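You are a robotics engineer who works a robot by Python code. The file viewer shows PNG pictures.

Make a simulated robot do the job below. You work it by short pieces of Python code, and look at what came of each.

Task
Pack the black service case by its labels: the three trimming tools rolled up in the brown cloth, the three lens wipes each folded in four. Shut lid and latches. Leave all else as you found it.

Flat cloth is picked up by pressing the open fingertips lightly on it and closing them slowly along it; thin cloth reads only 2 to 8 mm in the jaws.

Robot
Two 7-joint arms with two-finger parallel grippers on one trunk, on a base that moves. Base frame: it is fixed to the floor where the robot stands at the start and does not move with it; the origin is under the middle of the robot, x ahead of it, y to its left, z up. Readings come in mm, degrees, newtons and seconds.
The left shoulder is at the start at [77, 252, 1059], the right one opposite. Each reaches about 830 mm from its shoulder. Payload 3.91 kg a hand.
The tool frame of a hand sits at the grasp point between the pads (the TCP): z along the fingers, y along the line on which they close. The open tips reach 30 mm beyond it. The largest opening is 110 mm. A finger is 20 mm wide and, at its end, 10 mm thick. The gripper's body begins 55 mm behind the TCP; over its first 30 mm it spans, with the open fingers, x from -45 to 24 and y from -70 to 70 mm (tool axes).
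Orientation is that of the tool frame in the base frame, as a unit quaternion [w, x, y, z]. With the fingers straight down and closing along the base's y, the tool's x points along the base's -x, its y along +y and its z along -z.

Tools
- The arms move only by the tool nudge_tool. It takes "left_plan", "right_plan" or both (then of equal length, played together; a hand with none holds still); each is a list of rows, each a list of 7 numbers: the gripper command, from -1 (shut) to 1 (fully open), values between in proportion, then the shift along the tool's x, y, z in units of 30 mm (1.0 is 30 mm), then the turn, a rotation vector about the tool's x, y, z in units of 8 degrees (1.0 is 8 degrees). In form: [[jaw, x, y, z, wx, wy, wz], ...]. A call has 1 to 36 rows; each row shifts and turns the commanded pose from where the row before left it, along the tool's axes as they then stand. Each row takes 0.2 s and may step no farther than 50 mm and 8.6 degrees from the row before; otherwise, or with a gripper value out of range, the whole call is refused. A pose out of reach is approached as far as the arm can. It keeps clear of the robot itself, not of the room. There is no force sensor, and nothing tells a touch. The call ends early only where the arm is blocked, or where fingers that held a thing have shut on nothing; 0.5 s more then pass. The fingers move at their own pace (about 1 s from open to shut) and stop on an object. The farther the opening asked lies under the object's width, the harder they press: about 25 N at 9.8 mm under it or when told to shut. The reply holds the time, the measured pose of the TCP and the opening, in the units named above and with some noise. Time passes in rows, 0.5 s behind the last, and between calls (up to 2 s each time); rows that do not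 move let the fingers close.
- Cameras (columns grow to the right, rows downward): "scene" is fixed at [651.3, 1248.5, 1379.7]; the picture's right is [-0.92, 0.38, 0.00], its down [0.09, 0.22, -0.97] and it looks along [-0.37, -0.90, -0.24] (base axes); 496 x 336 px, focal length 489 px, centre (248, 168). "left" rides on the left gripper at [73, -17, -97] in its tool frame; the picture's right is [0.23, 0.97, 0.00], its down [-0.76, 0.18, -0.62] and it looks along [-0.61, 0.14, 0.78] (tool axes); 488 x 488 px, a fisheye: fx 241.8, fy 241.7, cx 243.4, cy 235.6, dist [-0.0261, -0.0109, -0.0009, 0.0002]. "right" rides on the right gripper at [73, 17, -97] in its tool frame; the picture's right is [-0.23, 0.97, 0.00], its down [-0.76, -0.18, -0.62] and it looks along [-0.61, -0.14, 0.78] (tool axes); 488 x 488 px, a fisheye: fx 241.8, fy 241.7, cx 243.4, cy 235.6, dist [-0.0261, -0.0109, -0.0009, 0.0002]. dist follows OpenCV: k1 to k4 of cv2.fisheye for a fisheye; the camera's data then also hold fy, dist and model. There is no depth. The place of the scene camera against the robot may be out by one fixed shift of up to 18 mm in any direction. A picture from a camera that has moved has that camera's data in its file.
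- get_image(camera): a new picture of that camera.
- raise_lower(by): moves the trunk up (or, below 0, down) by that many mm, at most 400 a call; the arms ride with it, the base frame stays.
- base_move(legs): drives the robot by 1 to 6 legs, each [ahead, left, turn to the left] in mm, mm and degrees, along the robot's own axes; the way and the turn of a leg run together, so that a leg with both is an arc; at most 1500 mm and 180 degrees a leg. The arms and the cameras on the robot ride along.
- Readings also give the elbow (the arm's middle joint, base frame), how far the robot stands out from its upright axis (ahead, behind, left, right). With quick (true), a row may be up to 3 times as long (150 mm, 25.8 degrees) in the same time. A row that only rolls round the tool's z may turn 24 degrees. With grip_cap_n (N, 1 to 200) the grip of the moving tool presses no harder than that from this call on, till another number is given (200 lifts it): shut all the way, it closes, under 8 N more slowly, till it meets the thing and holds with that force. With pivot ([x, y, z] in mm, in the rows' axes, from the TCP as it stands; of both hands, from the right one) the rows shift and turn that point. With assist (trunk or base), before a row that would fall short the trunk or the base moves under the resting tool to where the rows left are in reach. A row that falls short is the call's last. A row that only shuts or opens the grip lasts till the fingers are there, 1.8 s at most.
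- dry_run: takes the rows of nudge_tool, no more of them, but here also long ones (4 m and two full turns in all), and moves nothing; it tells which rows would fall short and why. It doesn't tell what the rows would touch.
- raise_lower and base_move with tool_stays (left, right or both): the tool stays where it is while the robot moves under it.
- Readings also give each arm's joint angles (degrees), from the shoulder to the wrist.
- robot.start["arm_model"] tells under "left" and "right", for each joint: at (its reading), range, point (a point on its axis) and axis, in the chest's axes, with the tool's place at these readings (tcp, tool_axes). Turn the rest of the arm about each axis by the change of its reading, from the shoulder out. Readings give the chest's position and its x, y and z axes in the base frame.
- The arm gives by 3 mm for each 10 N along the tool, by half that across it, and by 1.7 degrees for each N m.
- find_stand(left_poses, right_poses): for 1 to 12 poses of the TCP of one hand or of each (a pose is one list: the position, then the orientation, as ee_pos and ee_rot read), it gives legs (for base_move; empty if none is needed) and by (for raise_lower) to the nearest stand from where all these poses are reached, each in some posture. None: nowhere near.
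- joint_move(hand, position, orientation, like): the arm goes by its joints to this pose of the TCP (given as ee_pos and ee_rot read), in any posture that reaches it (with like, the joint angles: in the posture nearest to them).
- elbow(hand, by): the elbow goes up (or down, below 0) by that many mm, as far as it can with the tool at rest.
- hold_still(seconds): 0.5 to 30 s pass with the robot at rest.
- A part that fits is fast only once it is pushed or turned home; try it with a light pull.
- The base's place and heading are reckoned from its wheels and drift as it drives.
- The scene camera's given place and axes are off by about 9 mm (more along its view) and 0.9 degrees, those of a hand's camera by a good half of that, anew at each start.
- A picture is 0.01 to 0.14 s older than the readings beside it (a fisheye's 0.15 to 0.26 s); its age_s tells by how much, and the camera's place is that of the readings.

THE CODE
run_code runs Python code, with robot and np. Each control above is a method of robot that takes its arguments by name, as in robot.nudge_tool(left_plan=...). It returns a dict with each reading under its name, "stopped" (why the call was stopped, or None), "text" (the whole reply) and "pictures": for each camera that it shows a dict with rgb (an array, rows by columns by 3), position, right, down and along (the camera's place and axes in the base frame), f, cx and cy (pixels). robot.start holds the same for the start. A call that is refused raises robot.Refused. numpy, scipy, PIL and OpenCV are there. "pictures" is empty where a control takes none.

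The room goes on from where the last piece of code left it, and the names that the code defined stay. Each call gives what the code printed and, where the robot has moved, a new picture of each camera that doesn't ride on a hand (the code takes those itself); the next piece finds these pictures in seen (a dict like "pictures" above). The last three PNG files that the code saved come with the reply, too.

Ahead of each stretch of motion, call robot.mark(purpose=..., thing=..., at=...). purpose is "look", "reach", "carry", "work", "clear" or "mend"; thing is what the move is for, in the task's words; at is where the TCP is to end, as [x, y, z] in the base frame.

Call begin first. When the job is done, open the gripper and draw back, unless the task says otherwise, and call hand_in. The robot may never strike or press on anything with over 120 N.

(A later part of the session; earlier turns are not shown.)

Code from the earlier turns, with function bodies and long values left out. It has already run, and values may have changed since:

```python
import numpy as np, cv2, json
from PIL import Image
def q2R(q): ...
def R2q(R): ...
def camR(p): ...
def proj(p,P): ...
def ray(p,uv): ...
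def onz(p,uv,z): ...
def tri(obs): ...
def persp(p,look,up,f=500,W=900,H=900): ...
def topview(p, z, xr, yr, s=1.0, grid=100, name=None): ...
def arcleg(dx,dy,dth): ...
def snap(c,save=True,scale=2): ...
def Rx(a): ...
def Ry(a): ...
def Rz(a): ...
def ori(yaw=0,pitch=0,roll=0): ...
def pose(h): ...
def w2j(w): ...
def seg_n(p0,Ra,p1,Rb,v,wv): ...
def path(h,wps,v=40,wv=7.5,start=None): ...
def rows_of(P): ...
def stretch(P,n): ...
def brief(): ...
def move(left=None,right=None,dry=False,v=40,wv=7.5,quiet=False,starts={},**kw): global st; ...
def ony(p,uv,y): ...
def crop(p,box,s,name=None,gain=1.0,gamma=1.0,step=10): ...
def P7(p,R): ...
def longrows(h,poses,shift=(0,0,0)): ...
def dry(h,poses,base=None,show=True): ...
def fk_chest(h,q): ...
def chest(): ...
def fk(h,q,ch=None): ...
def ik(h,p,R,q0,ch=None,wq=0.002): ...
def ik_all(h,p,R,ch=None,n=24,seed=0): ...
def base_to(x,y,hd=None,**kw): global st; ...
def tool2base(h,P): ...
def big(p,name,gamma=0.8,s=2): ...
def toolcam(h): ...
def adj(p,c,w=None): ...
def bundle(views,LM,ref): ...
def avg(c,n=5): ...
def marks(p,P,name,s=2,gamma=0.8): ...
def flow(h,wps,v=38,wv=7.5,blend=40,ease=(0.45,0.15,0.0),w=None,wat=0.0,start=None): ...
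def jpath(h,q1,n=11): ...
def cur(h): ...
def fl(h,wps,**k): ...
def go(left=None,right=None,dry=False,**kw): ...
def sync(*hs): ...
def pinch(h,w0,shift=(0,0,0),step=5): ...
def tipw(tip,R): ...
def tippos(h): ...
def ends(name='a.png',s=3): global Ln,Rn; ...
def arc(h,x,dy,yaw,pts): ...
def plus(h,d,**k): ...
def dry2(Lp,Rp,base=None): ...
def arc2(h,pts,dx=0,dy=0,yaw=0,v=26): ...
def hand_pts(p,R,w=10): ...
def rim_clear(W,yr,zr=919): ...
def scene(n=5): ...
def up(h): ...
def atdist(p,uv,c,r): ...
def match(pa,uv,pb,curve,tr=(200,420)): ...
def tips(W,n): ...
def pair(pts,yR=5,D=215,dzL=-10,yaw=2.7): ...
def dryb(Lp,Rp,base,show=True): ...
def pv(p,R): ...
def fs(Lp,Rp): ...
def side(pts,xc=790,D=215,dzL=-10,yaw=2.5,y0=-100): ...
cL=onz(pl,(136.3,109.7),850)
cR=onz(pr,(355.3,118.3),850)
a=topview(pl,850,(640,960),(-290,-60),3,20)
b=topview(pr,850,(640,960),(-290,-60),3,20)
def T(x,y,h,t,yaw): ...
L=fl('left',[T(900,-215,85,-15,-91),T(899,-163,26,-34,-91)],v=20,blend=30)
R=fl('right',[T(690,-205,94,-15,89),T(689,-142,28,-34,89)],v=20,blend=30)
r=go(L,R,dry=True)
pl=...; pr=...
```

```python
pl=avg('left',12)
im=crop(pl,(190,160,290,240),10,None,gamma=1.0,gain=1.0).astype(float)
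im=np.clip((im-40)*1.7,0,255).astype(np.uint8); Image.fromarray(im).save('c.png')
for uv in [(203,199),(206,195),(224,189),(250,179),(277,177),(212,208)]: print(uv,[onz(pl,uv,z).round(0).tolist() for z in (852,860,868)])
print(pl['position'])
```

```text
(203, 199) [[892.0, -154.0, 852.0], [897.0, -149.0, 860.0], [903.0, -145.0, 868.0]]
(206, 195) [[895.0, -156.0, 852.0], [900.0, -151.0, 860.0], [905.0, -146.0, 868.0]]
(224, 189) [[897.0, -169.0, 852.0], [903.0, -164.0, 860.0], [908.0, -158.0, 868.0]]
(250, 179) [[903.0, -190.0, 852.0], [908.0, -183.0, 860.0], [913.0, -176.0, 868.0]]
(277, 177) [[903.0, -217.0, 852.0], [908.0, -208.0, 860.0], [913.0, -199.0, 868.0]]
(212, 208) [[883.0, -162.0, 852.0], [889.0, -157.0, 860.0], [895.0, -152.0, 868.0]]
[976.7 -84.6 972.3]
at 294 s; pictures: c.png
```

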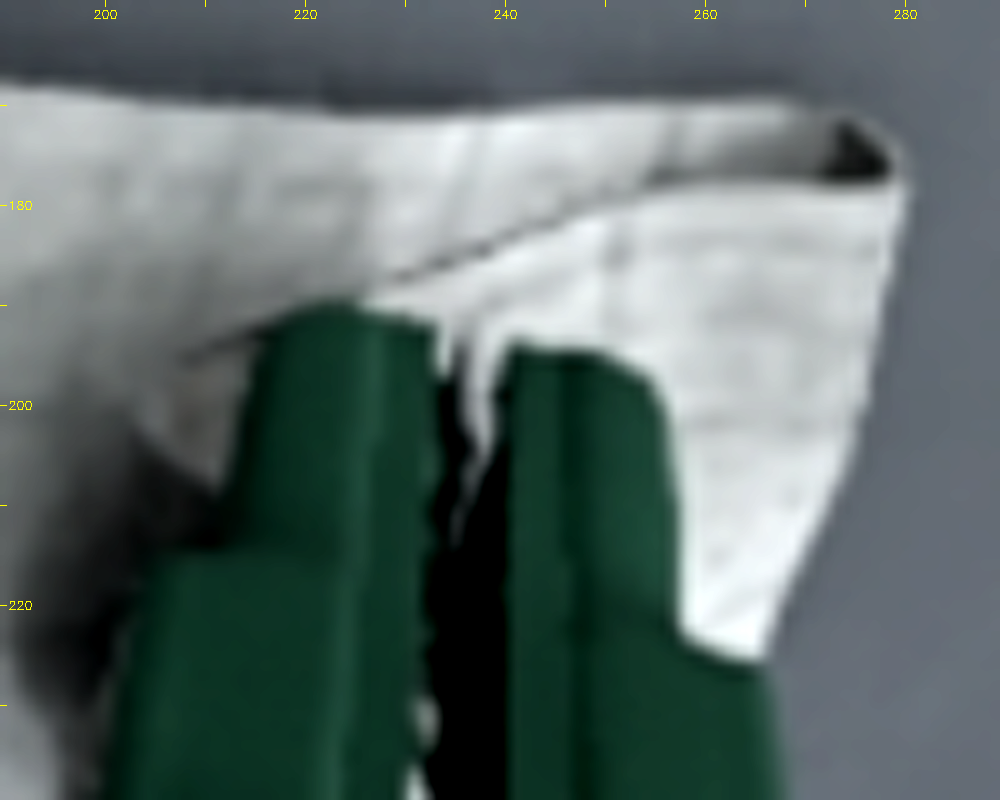

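```python
robot.mark(purpose='mend',thing='white lens wipe (left grip was bunched; take that corner anew)',at=[755,-150,1245])
pL,RL=cur('left'); pR,RR=cur('right')
L=[dict(w=22,n=2)]+fl('left',[(pL-35*RL[:,2],RL),tipw([965,-150,1040],ori(-90,50))],v=20,w=44)
R=[dict(n=3)]+fl('right',[tipw([715,-150,1000],ori(89,-5)),tipw([750,-150,1215],ori(89,-15))],v=30,ease=(0.7,0.45,0.2,0))
r=go(L,R,dry=True)
if 'every row' in r['text']:
    go(L,R); robot.hold_still(seconds=2.5)
    pl=avg('left',3); pr=avg('right',3); big(pl,'l.png',gamma=0.7); big(pr,'r.png')
```

```text
18 rows; right hand would fall short: row 15, 16, 17 (row 15: joint 1, 6 at its end (1 is at the shoulder); short by 16.0 mm and 1.0 degrees; the last pose is in reach with the trunk moved by 50.0 mm; with assist the robot looks for a place from which the rows are in reach)
at 294 s; pictures: scene
```

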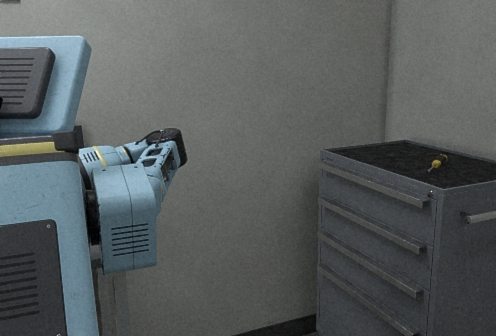

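```python
R=[dict(n=3)]+fl('right',[tipw([715,-150,1000],ori(89,0)),tipw([750,-150,1205],ori(89,2))],v=30,ease=(0.7,0.45,0.2,0))
r=go(L,R,dry=True)
if 'every row' in r['text']:
    go(L,R); robot.hold_still(seconds=2.5)
    pl=avg('left',3); pr=avg('right',3); big(pl,'l.png',gamma=0.7); big(pr,'r.png')
```

```text
18 rows; every row is in reach
left 18 rows; err [-0.2 -0.7  0. ] ang 0.4
right 18 rows; err [-0.9  0.7 -0.4] ang 0.4
left [ 987.8 -150.7 1059.3] z [-0.77, 0.0, -0.64] y [-0.0, -1.0, 0.0] w 43.5 J [133.3, 62.7, -82.5, 105.9, 135.2, -69.0, -47.3] elb [1321.9, 79.0, 1096.9]
right [ 748.1 -149.3 1234.6] z [0.03, -0.01, -1.0] y [0.02, 1.0, -0.01] w 1.9 J [161.5, 8.0, -84.2, 60.3, 121.7, -115.1, -26.9] elb [519.0, 1.0, 1271.8]
t 297.9 stopped None chest [789.0, 273.8, 1069.7] {"left joints allow a turn about the tool's z of": [130.0, -230.0], "right joints allow a turn about the tool's z of": [200.0, -140.0]}
at 302 s; pictures: scene, l.png, r.png
```

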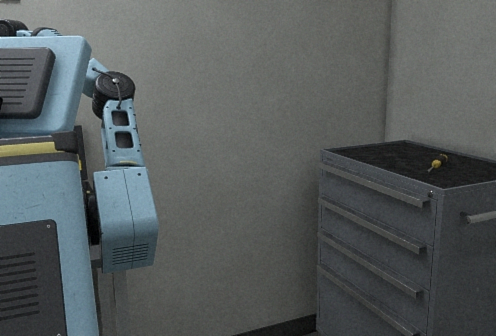

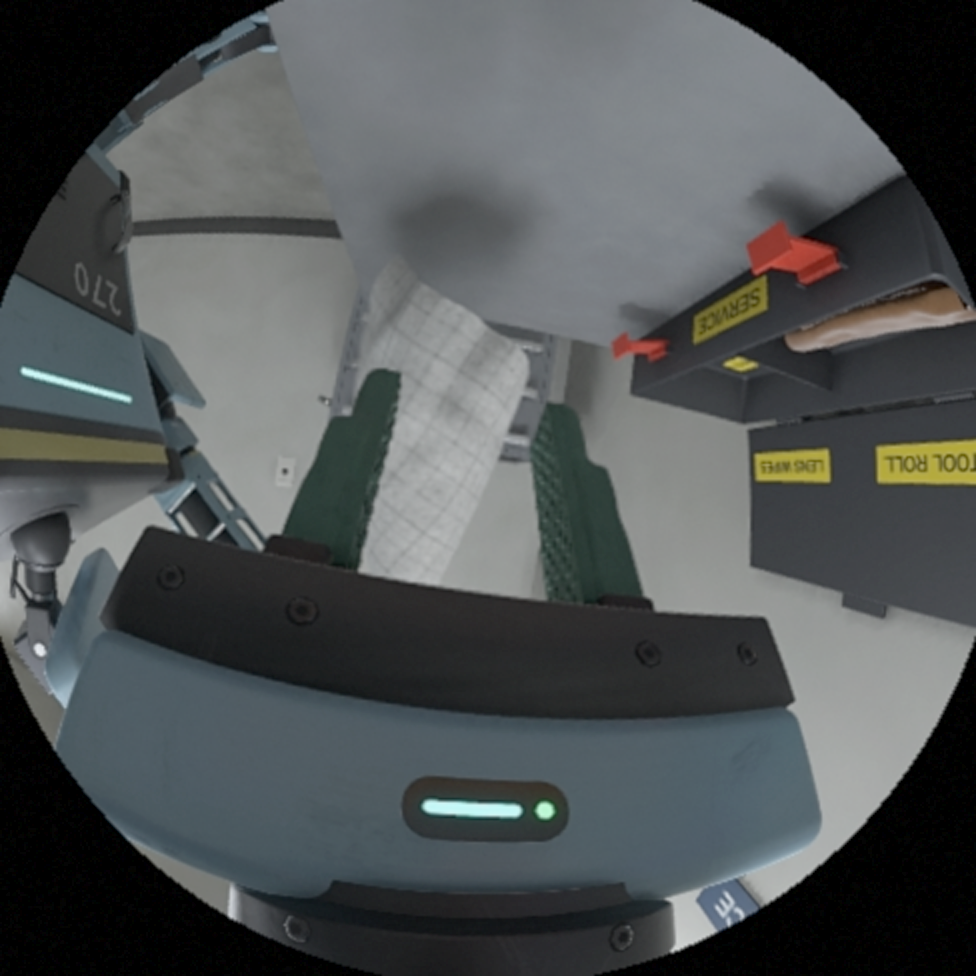

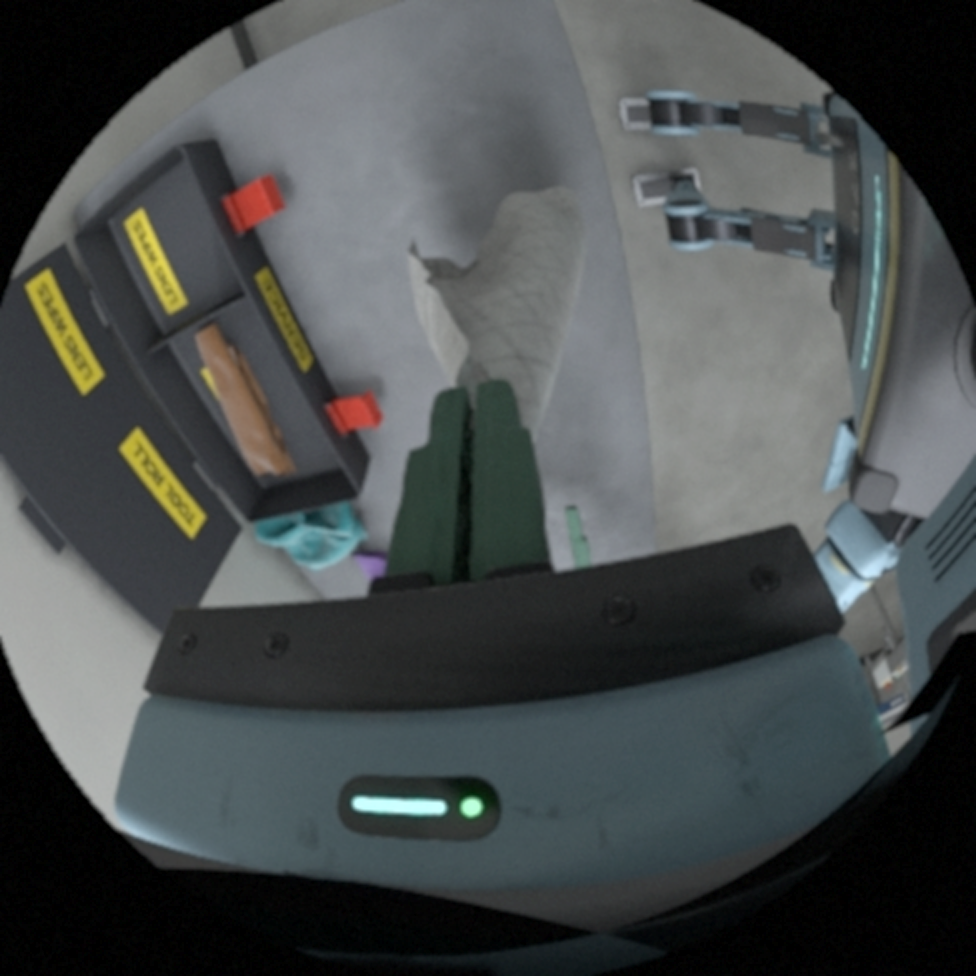

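```python
pl=avg('left',5); pr=avg('right',5)
crop(pr,(190,80,310,230),6,'c.png',gamma=1.0,gain=1.5)
crop(pl,(165,115,285,300),5,'d.png',gamma=1.4,gain=1.35)
tp=tippos('right')
for n,uv,r in [('a',(206,120),228),('b',(285,97),228),('b2',(285,97),300),('c',(255,98),300)]:
    X=atdist(pr,uv,tp,r); print(n,X.round(0),(X-tp).round(0),'in left',proj(pl,X).round(0))
```

```text
a [ 732. -198.  983.] [ -17.  -49. -222.] in left [255. 196.]
b [723. -83. 988.] [ -26.   67. -216.] in left [184. 188.]
b2 [734. -73. 915.] [ -15.   77. -290.] in left [187. 143.]
c [ 728. -122.  907.] [ -21.   27. -298.] in left [217. 145.]
at 302 s; pictures: c.png, d.png
```

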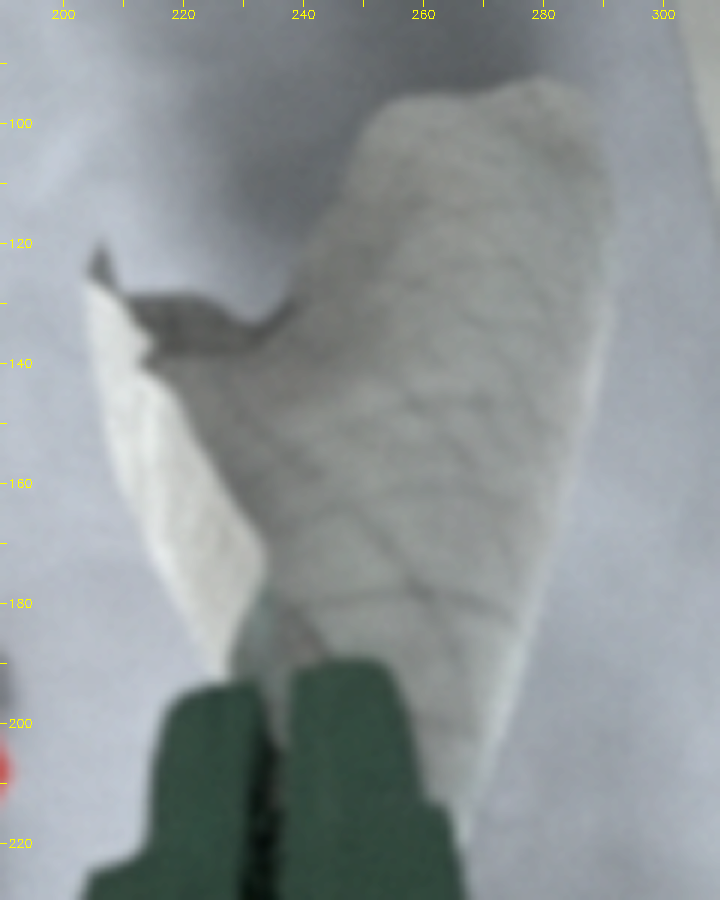

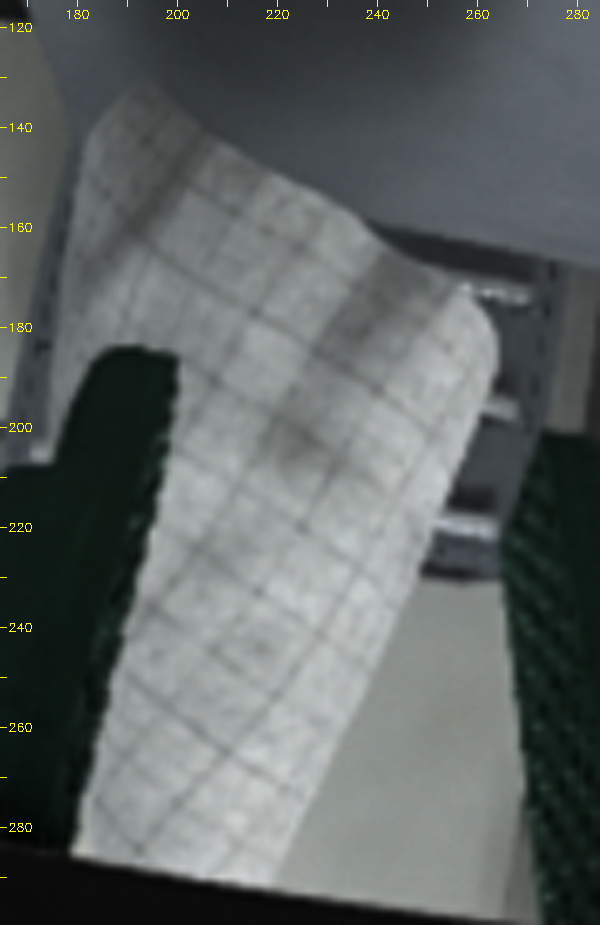

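```python
botL=[(264,186),(261,176),(255,171),(240,163),(232,156),(215,147),(195,131)]
for uv in [(206,120),(208,127),(214,129),(222,128),(231,133),(238,130)]: print(uv,match(pr,uv,pl,botL,(250,480)))
edL=[(218,292),(235,255),(250,225),(264,190),(262,178)]
for uv in [(204,126),(205,140),(208,158),(216,175),(225,190)]: print('sil',uv,match(pr,uv,pl,edL,(150,480)))
for uv in [(204,126),(216,137),(213,140),(222,152),(234,172)]:
    print(uv,[atdist(pr,uv,tp,r).round(0).tolist() for r in (130,180,228)])
pr=avg('right',12)
im=crop(pr,(195,110,255,200),10,None).astype(float); Image.fromarray(np.clip((im-50)*2.2,0,255).astype(np.uint8)).save('c.png')
```

```text
(206, 120) (array([ 737., -205.,  953.]), np.float64(0.1))
(208, 127) (array([ 748., -204.,  959.]), np.float64(0.2))
(214, 129) (array([ 756., -197.,  953.]), np.float64(0.1))
(222, 128) (array([ 759., -185.,  948.]), np.float64(0.2))
(231, 133) (array([ 770., -173.,  949.]), np.float64(0.3))
(238, 130) (array([ 769., -161.,  944.]), np.float64(0.1))
sil (204, 126) (array([ 744., -208.,  965.]), np.float64(0.1))
sil (205, 140) (array([ 749., -198., 1032.]), np.float64(1.0))
sil (208, 158) (array([ 735., -173., 1146.]), np.float64(4.8))
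sil (216, 175) (array([ 753., -173., 1142.]), np.float64(5.3))
sil (225, 190) (array([ 772., -170., 1137.]), np.float64(4.8))
(204, 126) [[721.0, -182.0, 1082.0], [731.0, -193.0, 1031.0], [740.0, -204.0, 983.0]]
(216, 137) [[737.0, -175.0, 1078.0], [750.0, -184.0, 1028.0], [762.0, -192.0, 981.0]]
(213, 140) [[739.0, -179.0, 1078.0], [753.0, -188.0, 1029.0], [765.0, -198.0, 982.0]]
(222, 152) [[756.0, -173.0, 1077.0], [772.0, -182.0, 1029.0], [787.0, -190.0, 984.0]]
(234, 172) [[782.0, -166.0, 1080.0], [802.0, -173.0, 1034.0], [821.0, -180.0, 991.0]]
at 302 s; pictures: c.png
```

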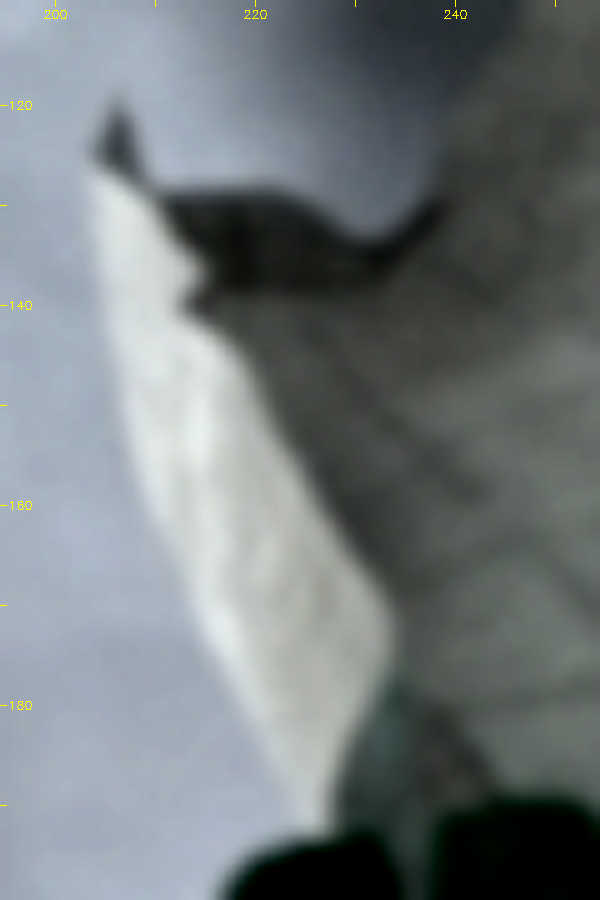

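```python
robot.mark(purpose='mend',thing='white lens wipe (second corner)',at=[890,-205,1040])
R=fl('right',[tipw([770,-150,1215],ori(216,-15))],v=20,wv=6.5,ease=(0.8,0.6,0.4,0.2,0.0))
L=fl('left',[tipw([880,-192,1025],ori(-136,58))],v=20,w=44)
r=go(L,R,dry=True)
if 'every row' in r['text']:
    go(L,R); robot.hold_still(seconds=3)
    pl=avg('left',3); pr=avg('right',3); big(pl,'l.png',gamma=0.65); big(pr,'r.png')
```

```text
23 rows; every row is in reach
left 23 rows; err [-0.1  0.   0.4] ang 0.4
right 23 rows; err [-1.1  0.9 -0.1] ang 0.5
left [ 897.6 -210.3 1041.3] z [-0.59, 0.61, -0.53] y [-0.72, -0.69, -0.01] w 43.5 J [125.9, 24.8, -80.4, 58.2, 146.5, -106.3, -86.6] elb [1152.0, -58.8, 1085.0]
right [ 764.3 -142.8 1243.9] z [0.15, -0.21, -0.97] y [-0.81, -0.58, -0.01] w 1.9 J [154.5, 10.7, -67.6, 72.2, 106.4, -111.6, -144.6] elb [501.0, -16.2, 1245.9]
t 306.5 stopped None chest [789.2, 273.8, 1070.6] {"left joints allow a turn about the tool's z of": [90.0, -270.0], "right joints allow a turn about the tool's z of": [320.0, -20.0]}
at 310 s; pictures: scene, l.png, r.png
```

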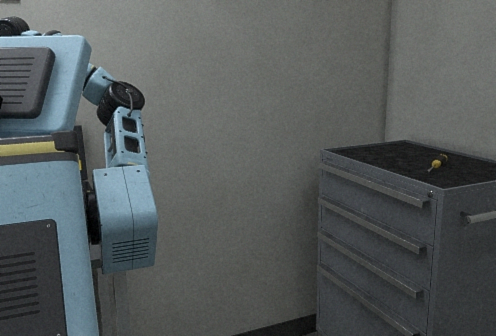

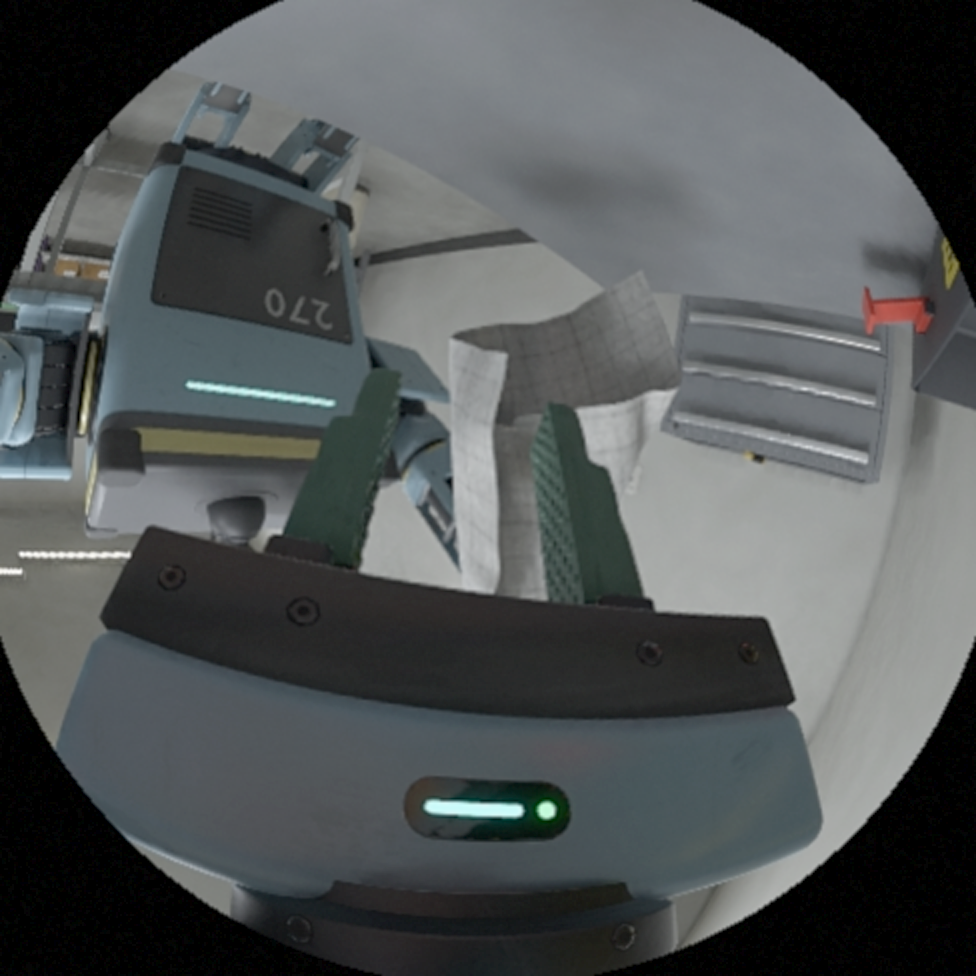

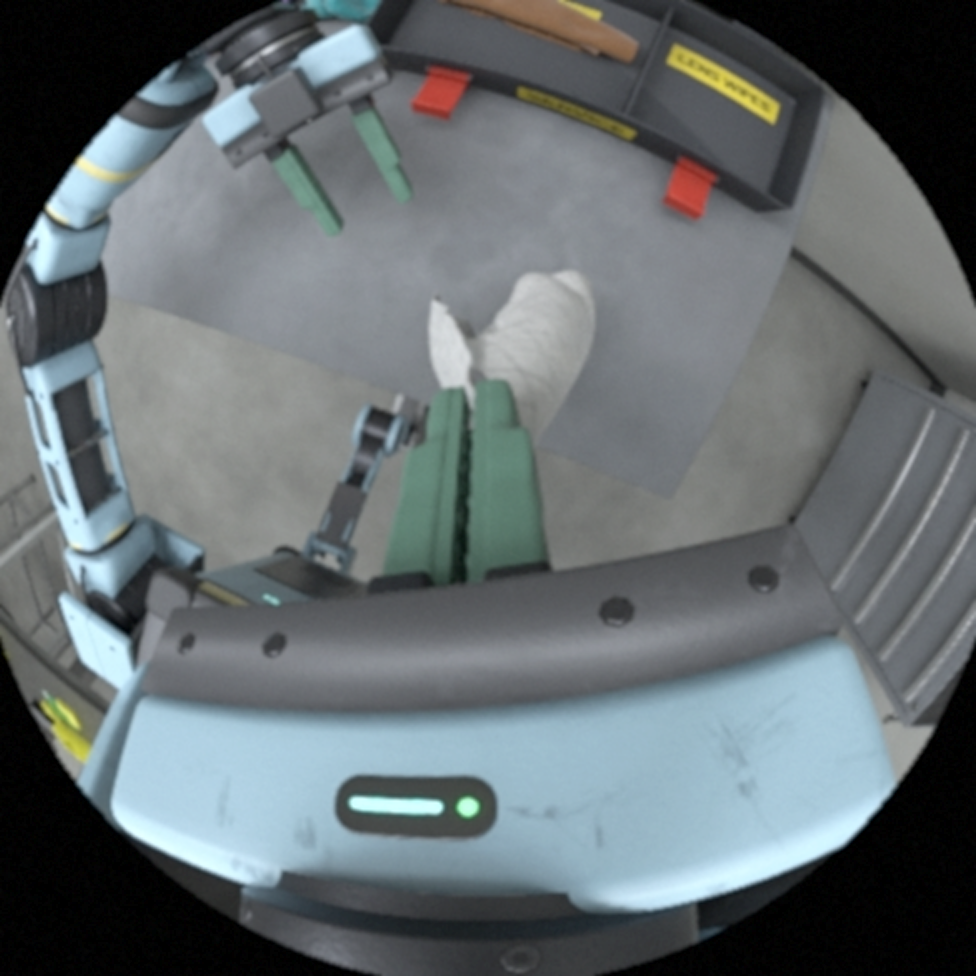

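```python
pl=avg('left',6); pr=avg('right',6)
crop(pl,(205,125,345,305),5,'d.png',gamma=1.0,gain=1.7)
crop(pr,(200,125,310,215),8,'c.png',gamma=1.5,gain=1.25)
print(tri([(pl,(253.5,176)),(pr,(218,148))]))
print(tippos('right'))
```

```text
(array([ 822. , -154.5,  993.9]), [2.0, 2.0])
[ 768.9 -149.  1214.9]
at 310 s; pictures: d.png, c.png
```

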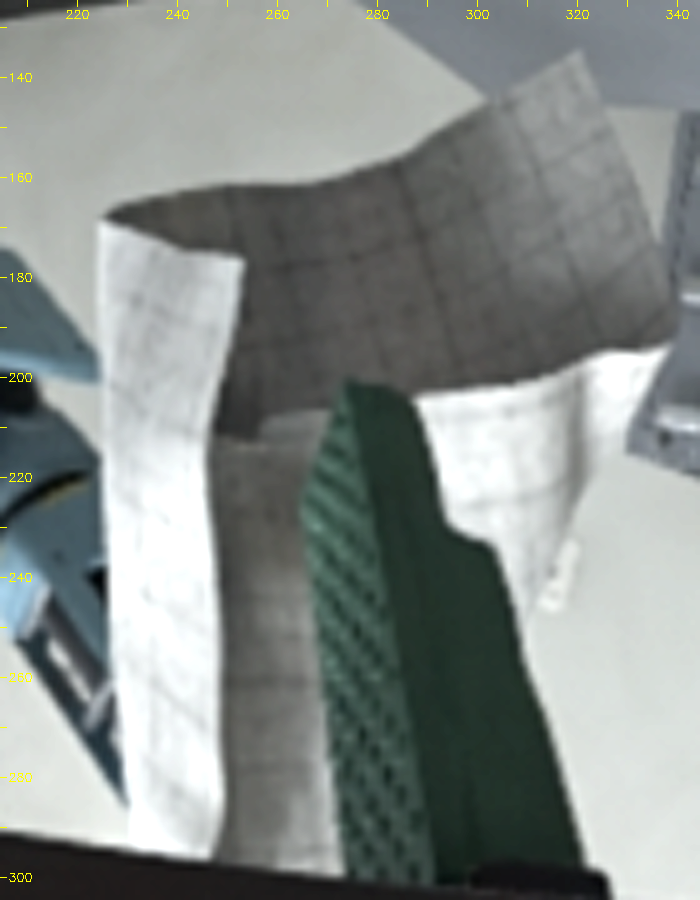

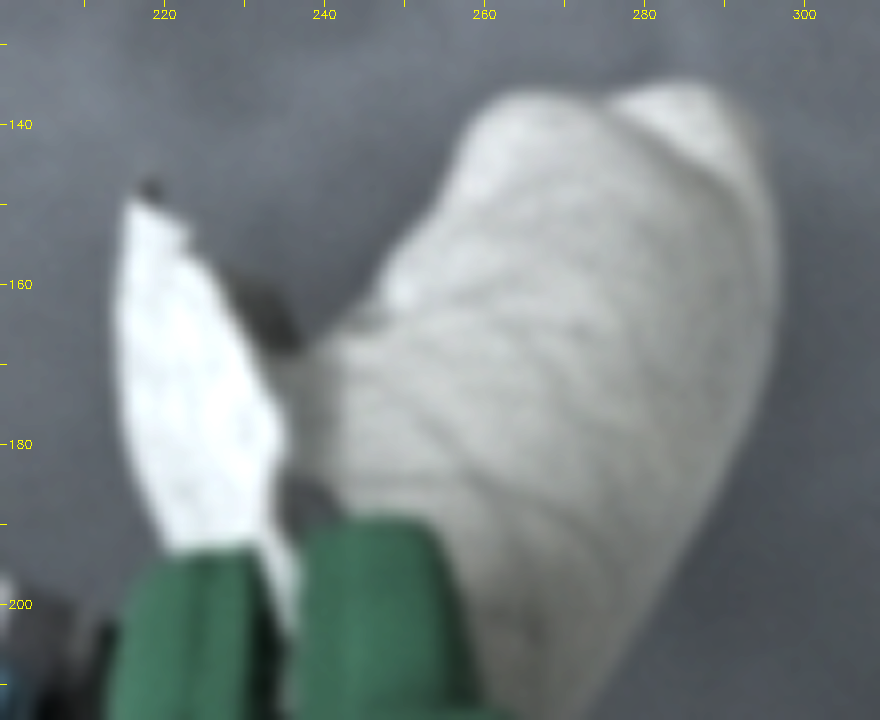

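```python
Rg=ori(-141,64); tg=np.array([816,-136,997.])
robot.mark(purpose='reach',thing='white lens wipe (second corner)',at=list(tipw(tg,Rg)[0].round()))
L=fl('left',[tipw(tg-48*Rg[:,2],Rg),tipw(tg,Rg)],v=18,blend=20,w=34)+[dict(w=0,n=3)]
r=go(L,None,dry=True)
if 'every row' in r['text']:
    go(L,None)
    pl=avg('left',3); pr=avg('right',3)
    big(pl,'l.png',gamma=0.65); big(pr,'r.png')
```

```text
11 rows; every row is in reach
left 11 rows; err [-0.4  0.1  0. ] ang 0.5
left [ 832.6 -156.9 1010.2] z [-0.56, 0.7, -0.43] y [-0.78, -0.62, -0.0] w 0.0 J [120.8, 23.4, -81.1, 70.9, 150.7, -96.6, -85.0] elb [1144.2, -62.0, 1056.1]
right [ 764.4 -142.8 1243.9] z [0.15, -0.21, -0.97] y [-0.81, -0.58, -0.01] w 1.9 J [154.5, 10.7, -67.6, 72.2, 106.4, -111.6, -144.6] elb [501.0, -16.2, 1245.9]
t 312.5 stopped None chest [789.2, 273.8, 1070.7] {"left joints allow a turn about the tool's z of": [100.0, -260.0]}
at 314 s; pictures: scene, l.png, r.png
```

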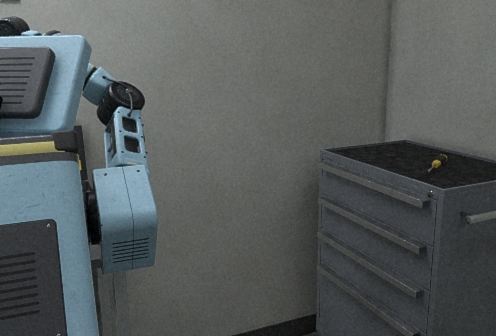

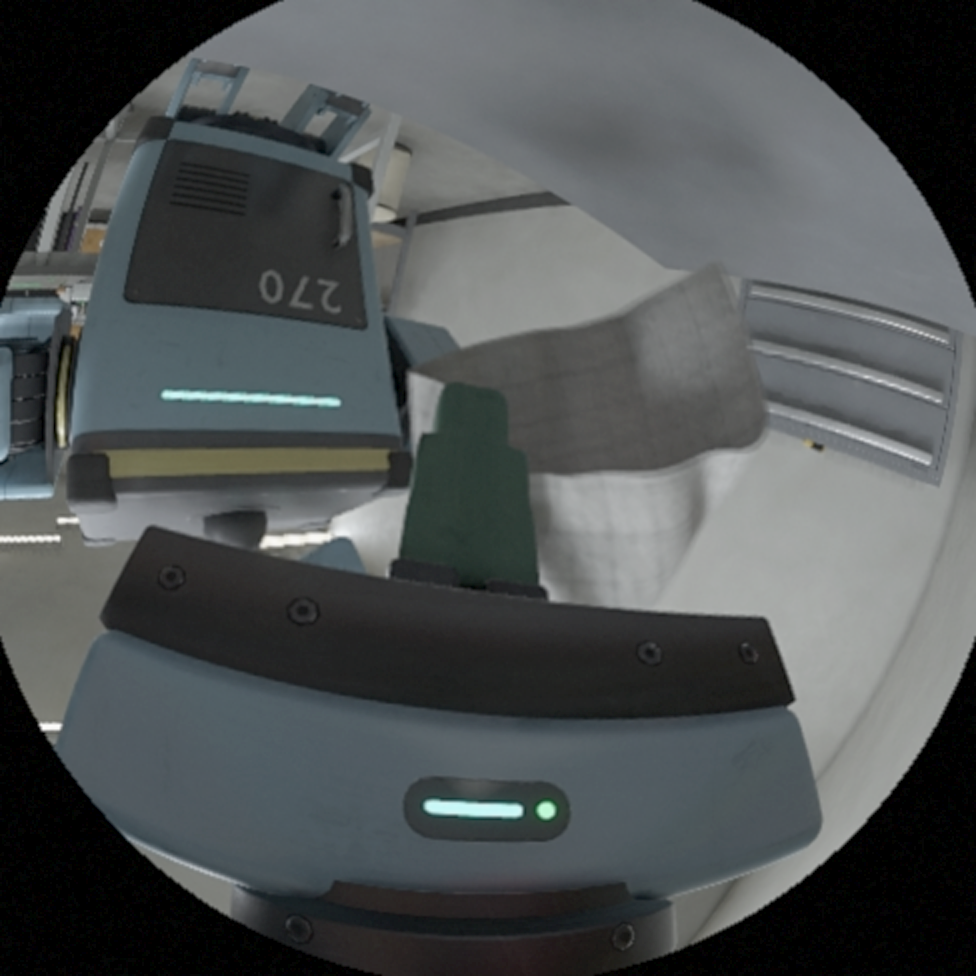

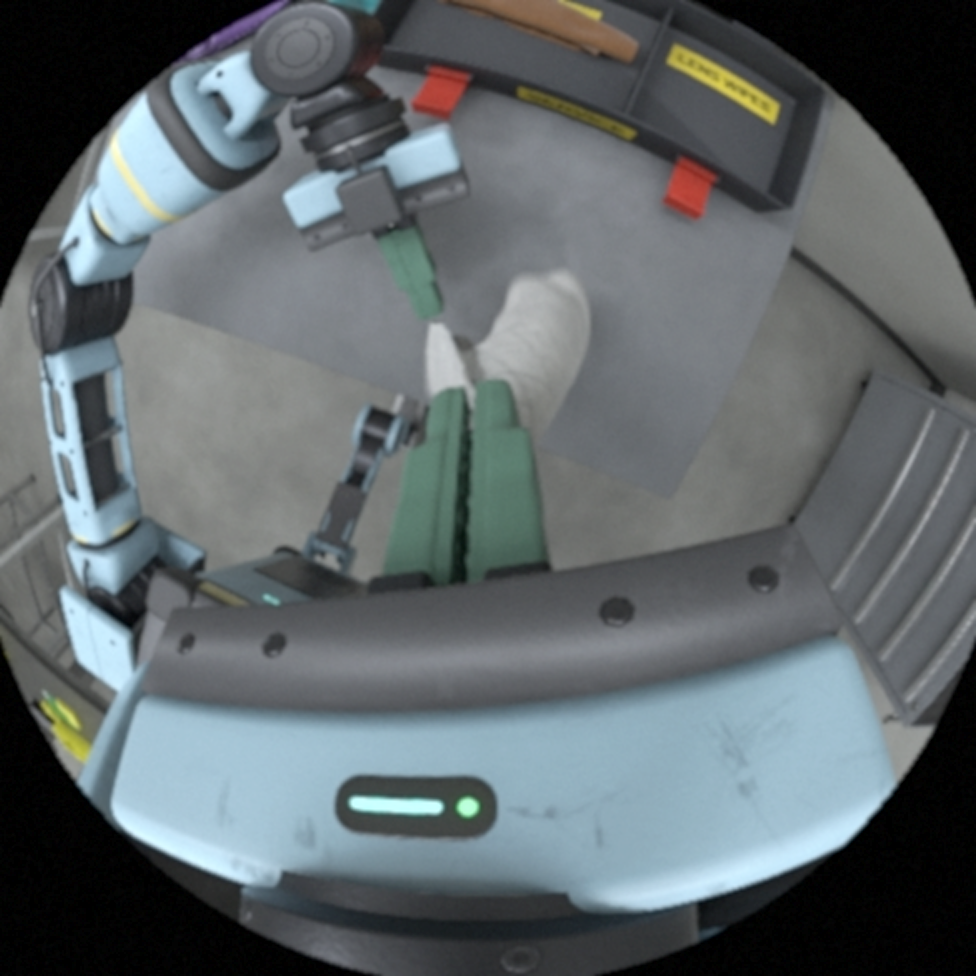

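```python
robot.mark(purpose='mend',thing='white lens wipe (second corner, first try missed)',at=[833,-157,1010])
go([dict(w=46,n=3)],None,quiet=True)
robot.hold_still(seconds=1.5)
pl=avg('left',3); pr=avg('right',3)
crop(pl,(170,140,310,300),5,'d.png',gamma=1.0,gain=1.7)
crop(pr,(170,105,290,205),8,'c.png',gamma=1.3,gain=1.2)
```

```text
left 3 rows; err [-0.4  0.1  0. ] ang 0.4
at 318 s; pictures: scene, d.png, c.png
```

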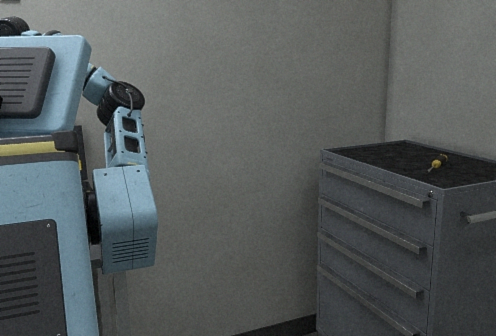

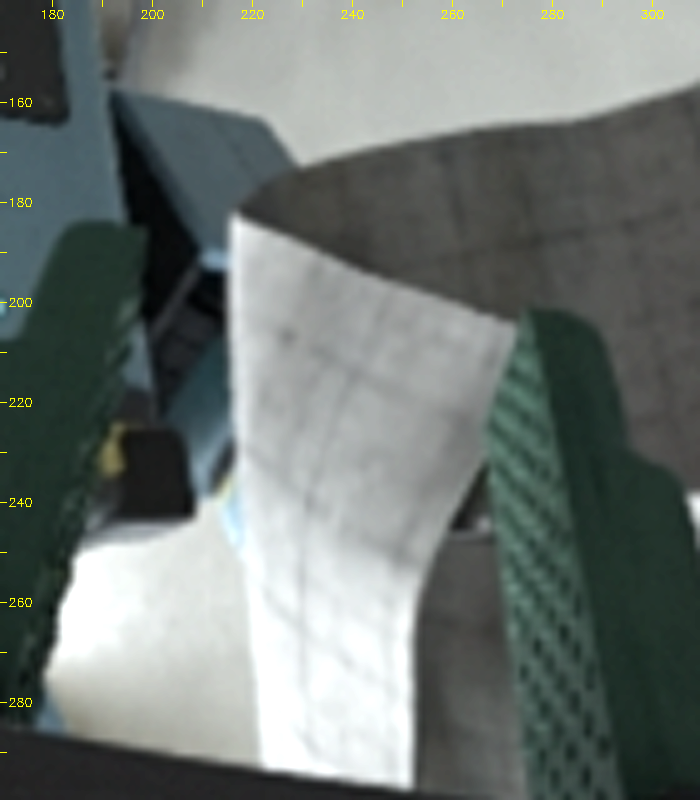

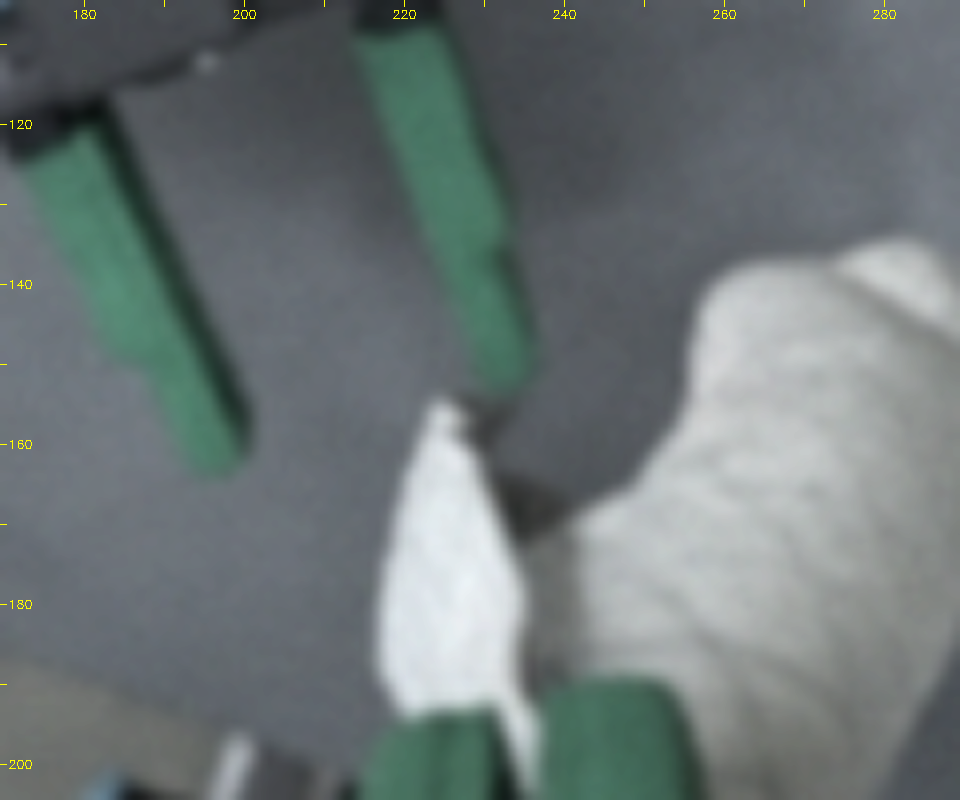

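```python
for yaw in (-165,-175,-185):
    for pit in (45,55):
        Rg=ori(yaw,pit); tg=np.array([824,-135,997.])
        print(yaw,pit,end=' '); dryb([tipw([845,-175,1020],ori(-150,58)),tipw(tg-50*Rg[:,2],Rg),tipw(tg,Rg)],None,(791.5,334.5))
```

```text
-165 45 (791.5, 334.5) every row is in reach
-165 55 (791.5, 334.5) left hand would fall short: row 2 (row 2: joint 5, 6 at its end (1 is at the shoulder); short by 12.0 mm and 10.0 degrees
-175 45 (791.5, 334.5) left hand would fall short: row 2 (row 2: joint 5, 6 at its end (1 is at the shoulder); short by 23.0 mm and 19.0 degrees
-175 55 (791.5, 334.5) left hand would fall short: row 2, 3 (row 2: joint 5, 6 at its end (1 is at the shoulder); short by 24.0 mm and 21.0 degrees
-185 45 (791.5, 334.5) left hand would fall short: row 2 (row 2: joint 5, 6 at its end (1 is at the shoulder); short by 34.0 mm and 30.0 degrees
-185 55 (791.5, 334.5) left hand would fall short: row 2, 3 (row 2: joint 5, 6 at its end (1 is at the shoulder); short by 35.0 mm and 30.0 degrees
at 318 s; pictures: scene
```

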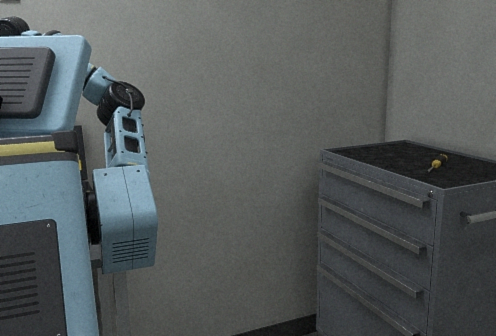

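```python
robot.mark(purpose='mend',thing='white lens wipe (second corner, come in along the flap)',at=[840,-195,1045])
pL,RL=cur('left'); Rg=ori(-164,46); tg=np.array([821,-126,997.])
L=fl('left',[(pL-32*RL[:,2],RL),tipw(tg-58*Rg[:,2],Rg)],v=14,wv=6,blend=15,w=46)
R=fl('right',[tipw([770,-150,1215],ori(226,-15))],wv=2)
r=go(L,R,dry=True)
if 'every row' in r['text']:
    go(L,R); robot.hold_still(seconds=2)
    pl=avg('left',4); pr=avg('right',4)
    crop(pl,(170,120,310,300),5,'d.png',gamma=1.0,gain=1.7)
    crop(pr,(170,95,290,205),8,'c.png',gamma=1.3,gain=1.2)
```

```text
9 rows; every row is in reach
left 9 rows; err [0.3 0.3 0.3] ang 0.2
right 9 rows; err [-0.7  0.5 -0.2] ang 0.4
left [ 838.7 -186.5 1058.4] z [-0.2, 0.69, -0.69] y [-0.96, -0.27, 0.0] w 45.8 J [144.9, 5.1, -115.2, 47.0, 161.4, -115.5, -117.8] elb [1042.1, -58.0, 1176.0]
right [ 763.7 -144.1 1243.8] z [0.19, -0.18, -0.97] y [-0.7, -0.72, 0.0] w 1.9 J [153.8, 11.1, -66.8, 71.7, 107.4, -111.1, -154.7] elb [498.0, -18.1, 1241.9]
t 320.1 stopped None chest [789.1, 274.0, 1070.2] {"left joints allow a turn about the tool's z of": [50.0, -290.0], "right joints allow a turn about the tool's z of": [330.0, -10.0]}
at 323 s; pictures: scene, d.png, c.png
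```

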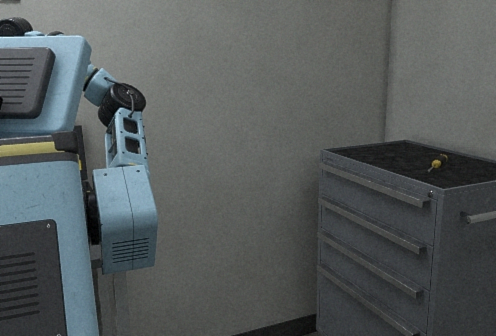

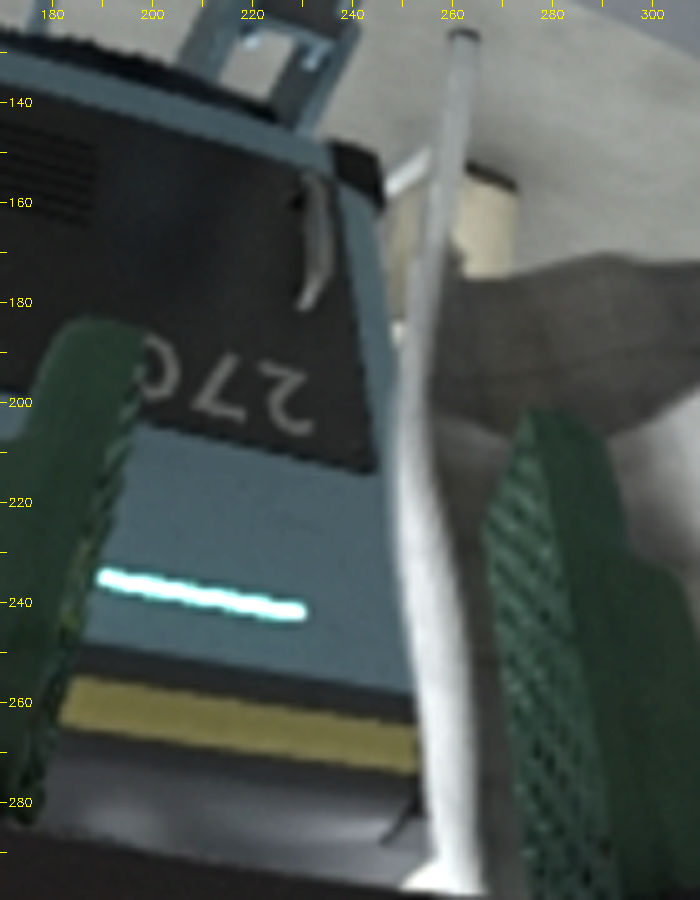

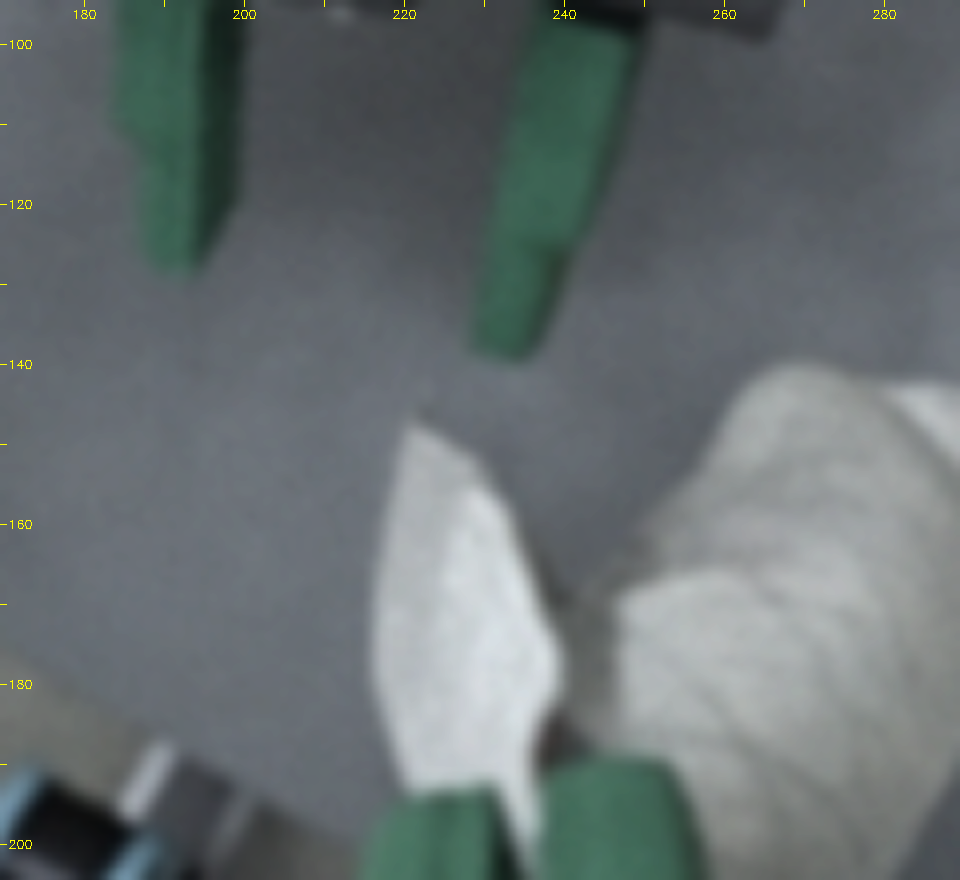

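```python
o=np.asarray(pr['position']); d=ray(pr,(223,145))
for t in range(330,390,10):
    X=o+d*t; print(t,X.round(0),proj(pl,X).round(0),round(np.linalg.norm(X-tippos('right'))))
im=crop(pl,(235,150,285,220),12,None).astype(float); Image.fromarray(np.clip((im-40)*2.2,0,255).astype(np.uint8)).save('c.png')
print(pl['position'])
```

```text
330 [ 815. -157. 1030.] [253. 205.] 191
340 [ 816. -156. 1020.] [253. 191.] 200
350 [ 817. -155. 1010.] [253. 178.] 210
360 [ 818. -154. 1000.] [253. 165.] 220
370 [ 819. -153.  990.] [254. 153.] 230
380 [ 820. -152.  981.] [254. 142.] 240
[ 882.8 -302.  1068.8]
at 323 s; pictures: c.png
```

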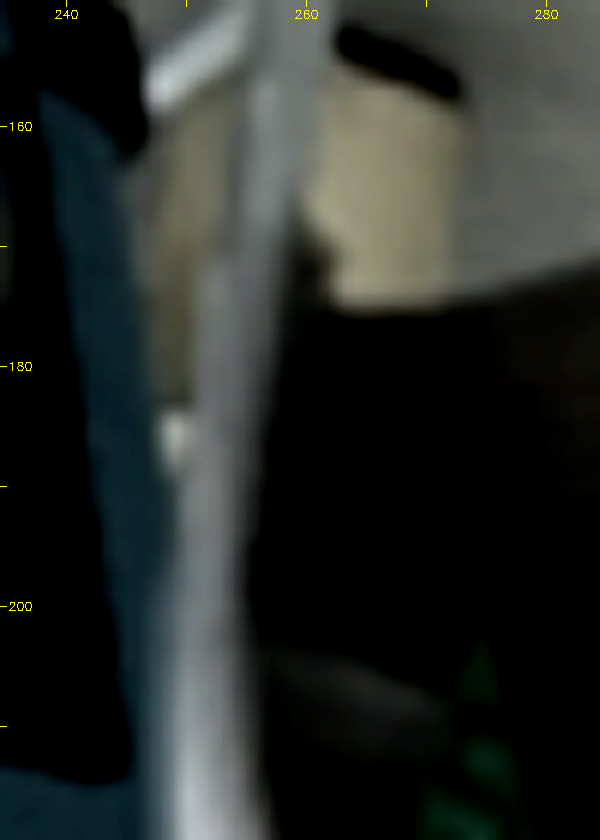

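```python
Rg=ori(-163,46); tg=np.array([811,-134,995.])
robot.mark(purpose='reach',thing='white lens wipe (second corner)',at=list(tipw(tg,Rg)[0].round()))
L=fl('left',[tipw(tg-46*Rg[:,2],Rg),tipw(tg,Rg)],v=14,blend=12,w=36)+[dict(w=18,n=1),dict(w=0,n=3)]
r=go(L,None,dry=True)
if 'every row' in r['text']:
    go(L,None)
    pl=avg('left',3); pr=avg('right',3)
    big(pl,'l.png',gamma=0.65); big(pr,'r.png')
```

```text
11 rows; every row is in reach
left 11 rows; err [0.3 0.2 0.6] ang 0.2
left [ 817.6 -154.4 1016.4] z [-0.21, 0.69, -0.69] y [-0.96, -0.29, 0.0] w 1.9 J [139.9, 10.8, -105.6, 62.7, 153.9, -104.9, -108.7] elb [1073.0, -64.1, 1150.9]
right [ 763.7 -144.2 1243.8] z [0.19, -0.18, -0.97] y [-0.7, -0.72, 0.0] w 1.9 J [153.9, 11.1, -66.8, 71.6, 107.4, -111.1, -154.7] elb [498.0, -17.9, 1242.0]
t 325.8 stopped None chest [789.1, 273.8, 1069.7] {"left joints allow a turn about the tool's z of": [70.0, -280.0]}
at 326 s; pictures: scene, l.png, r.png
```

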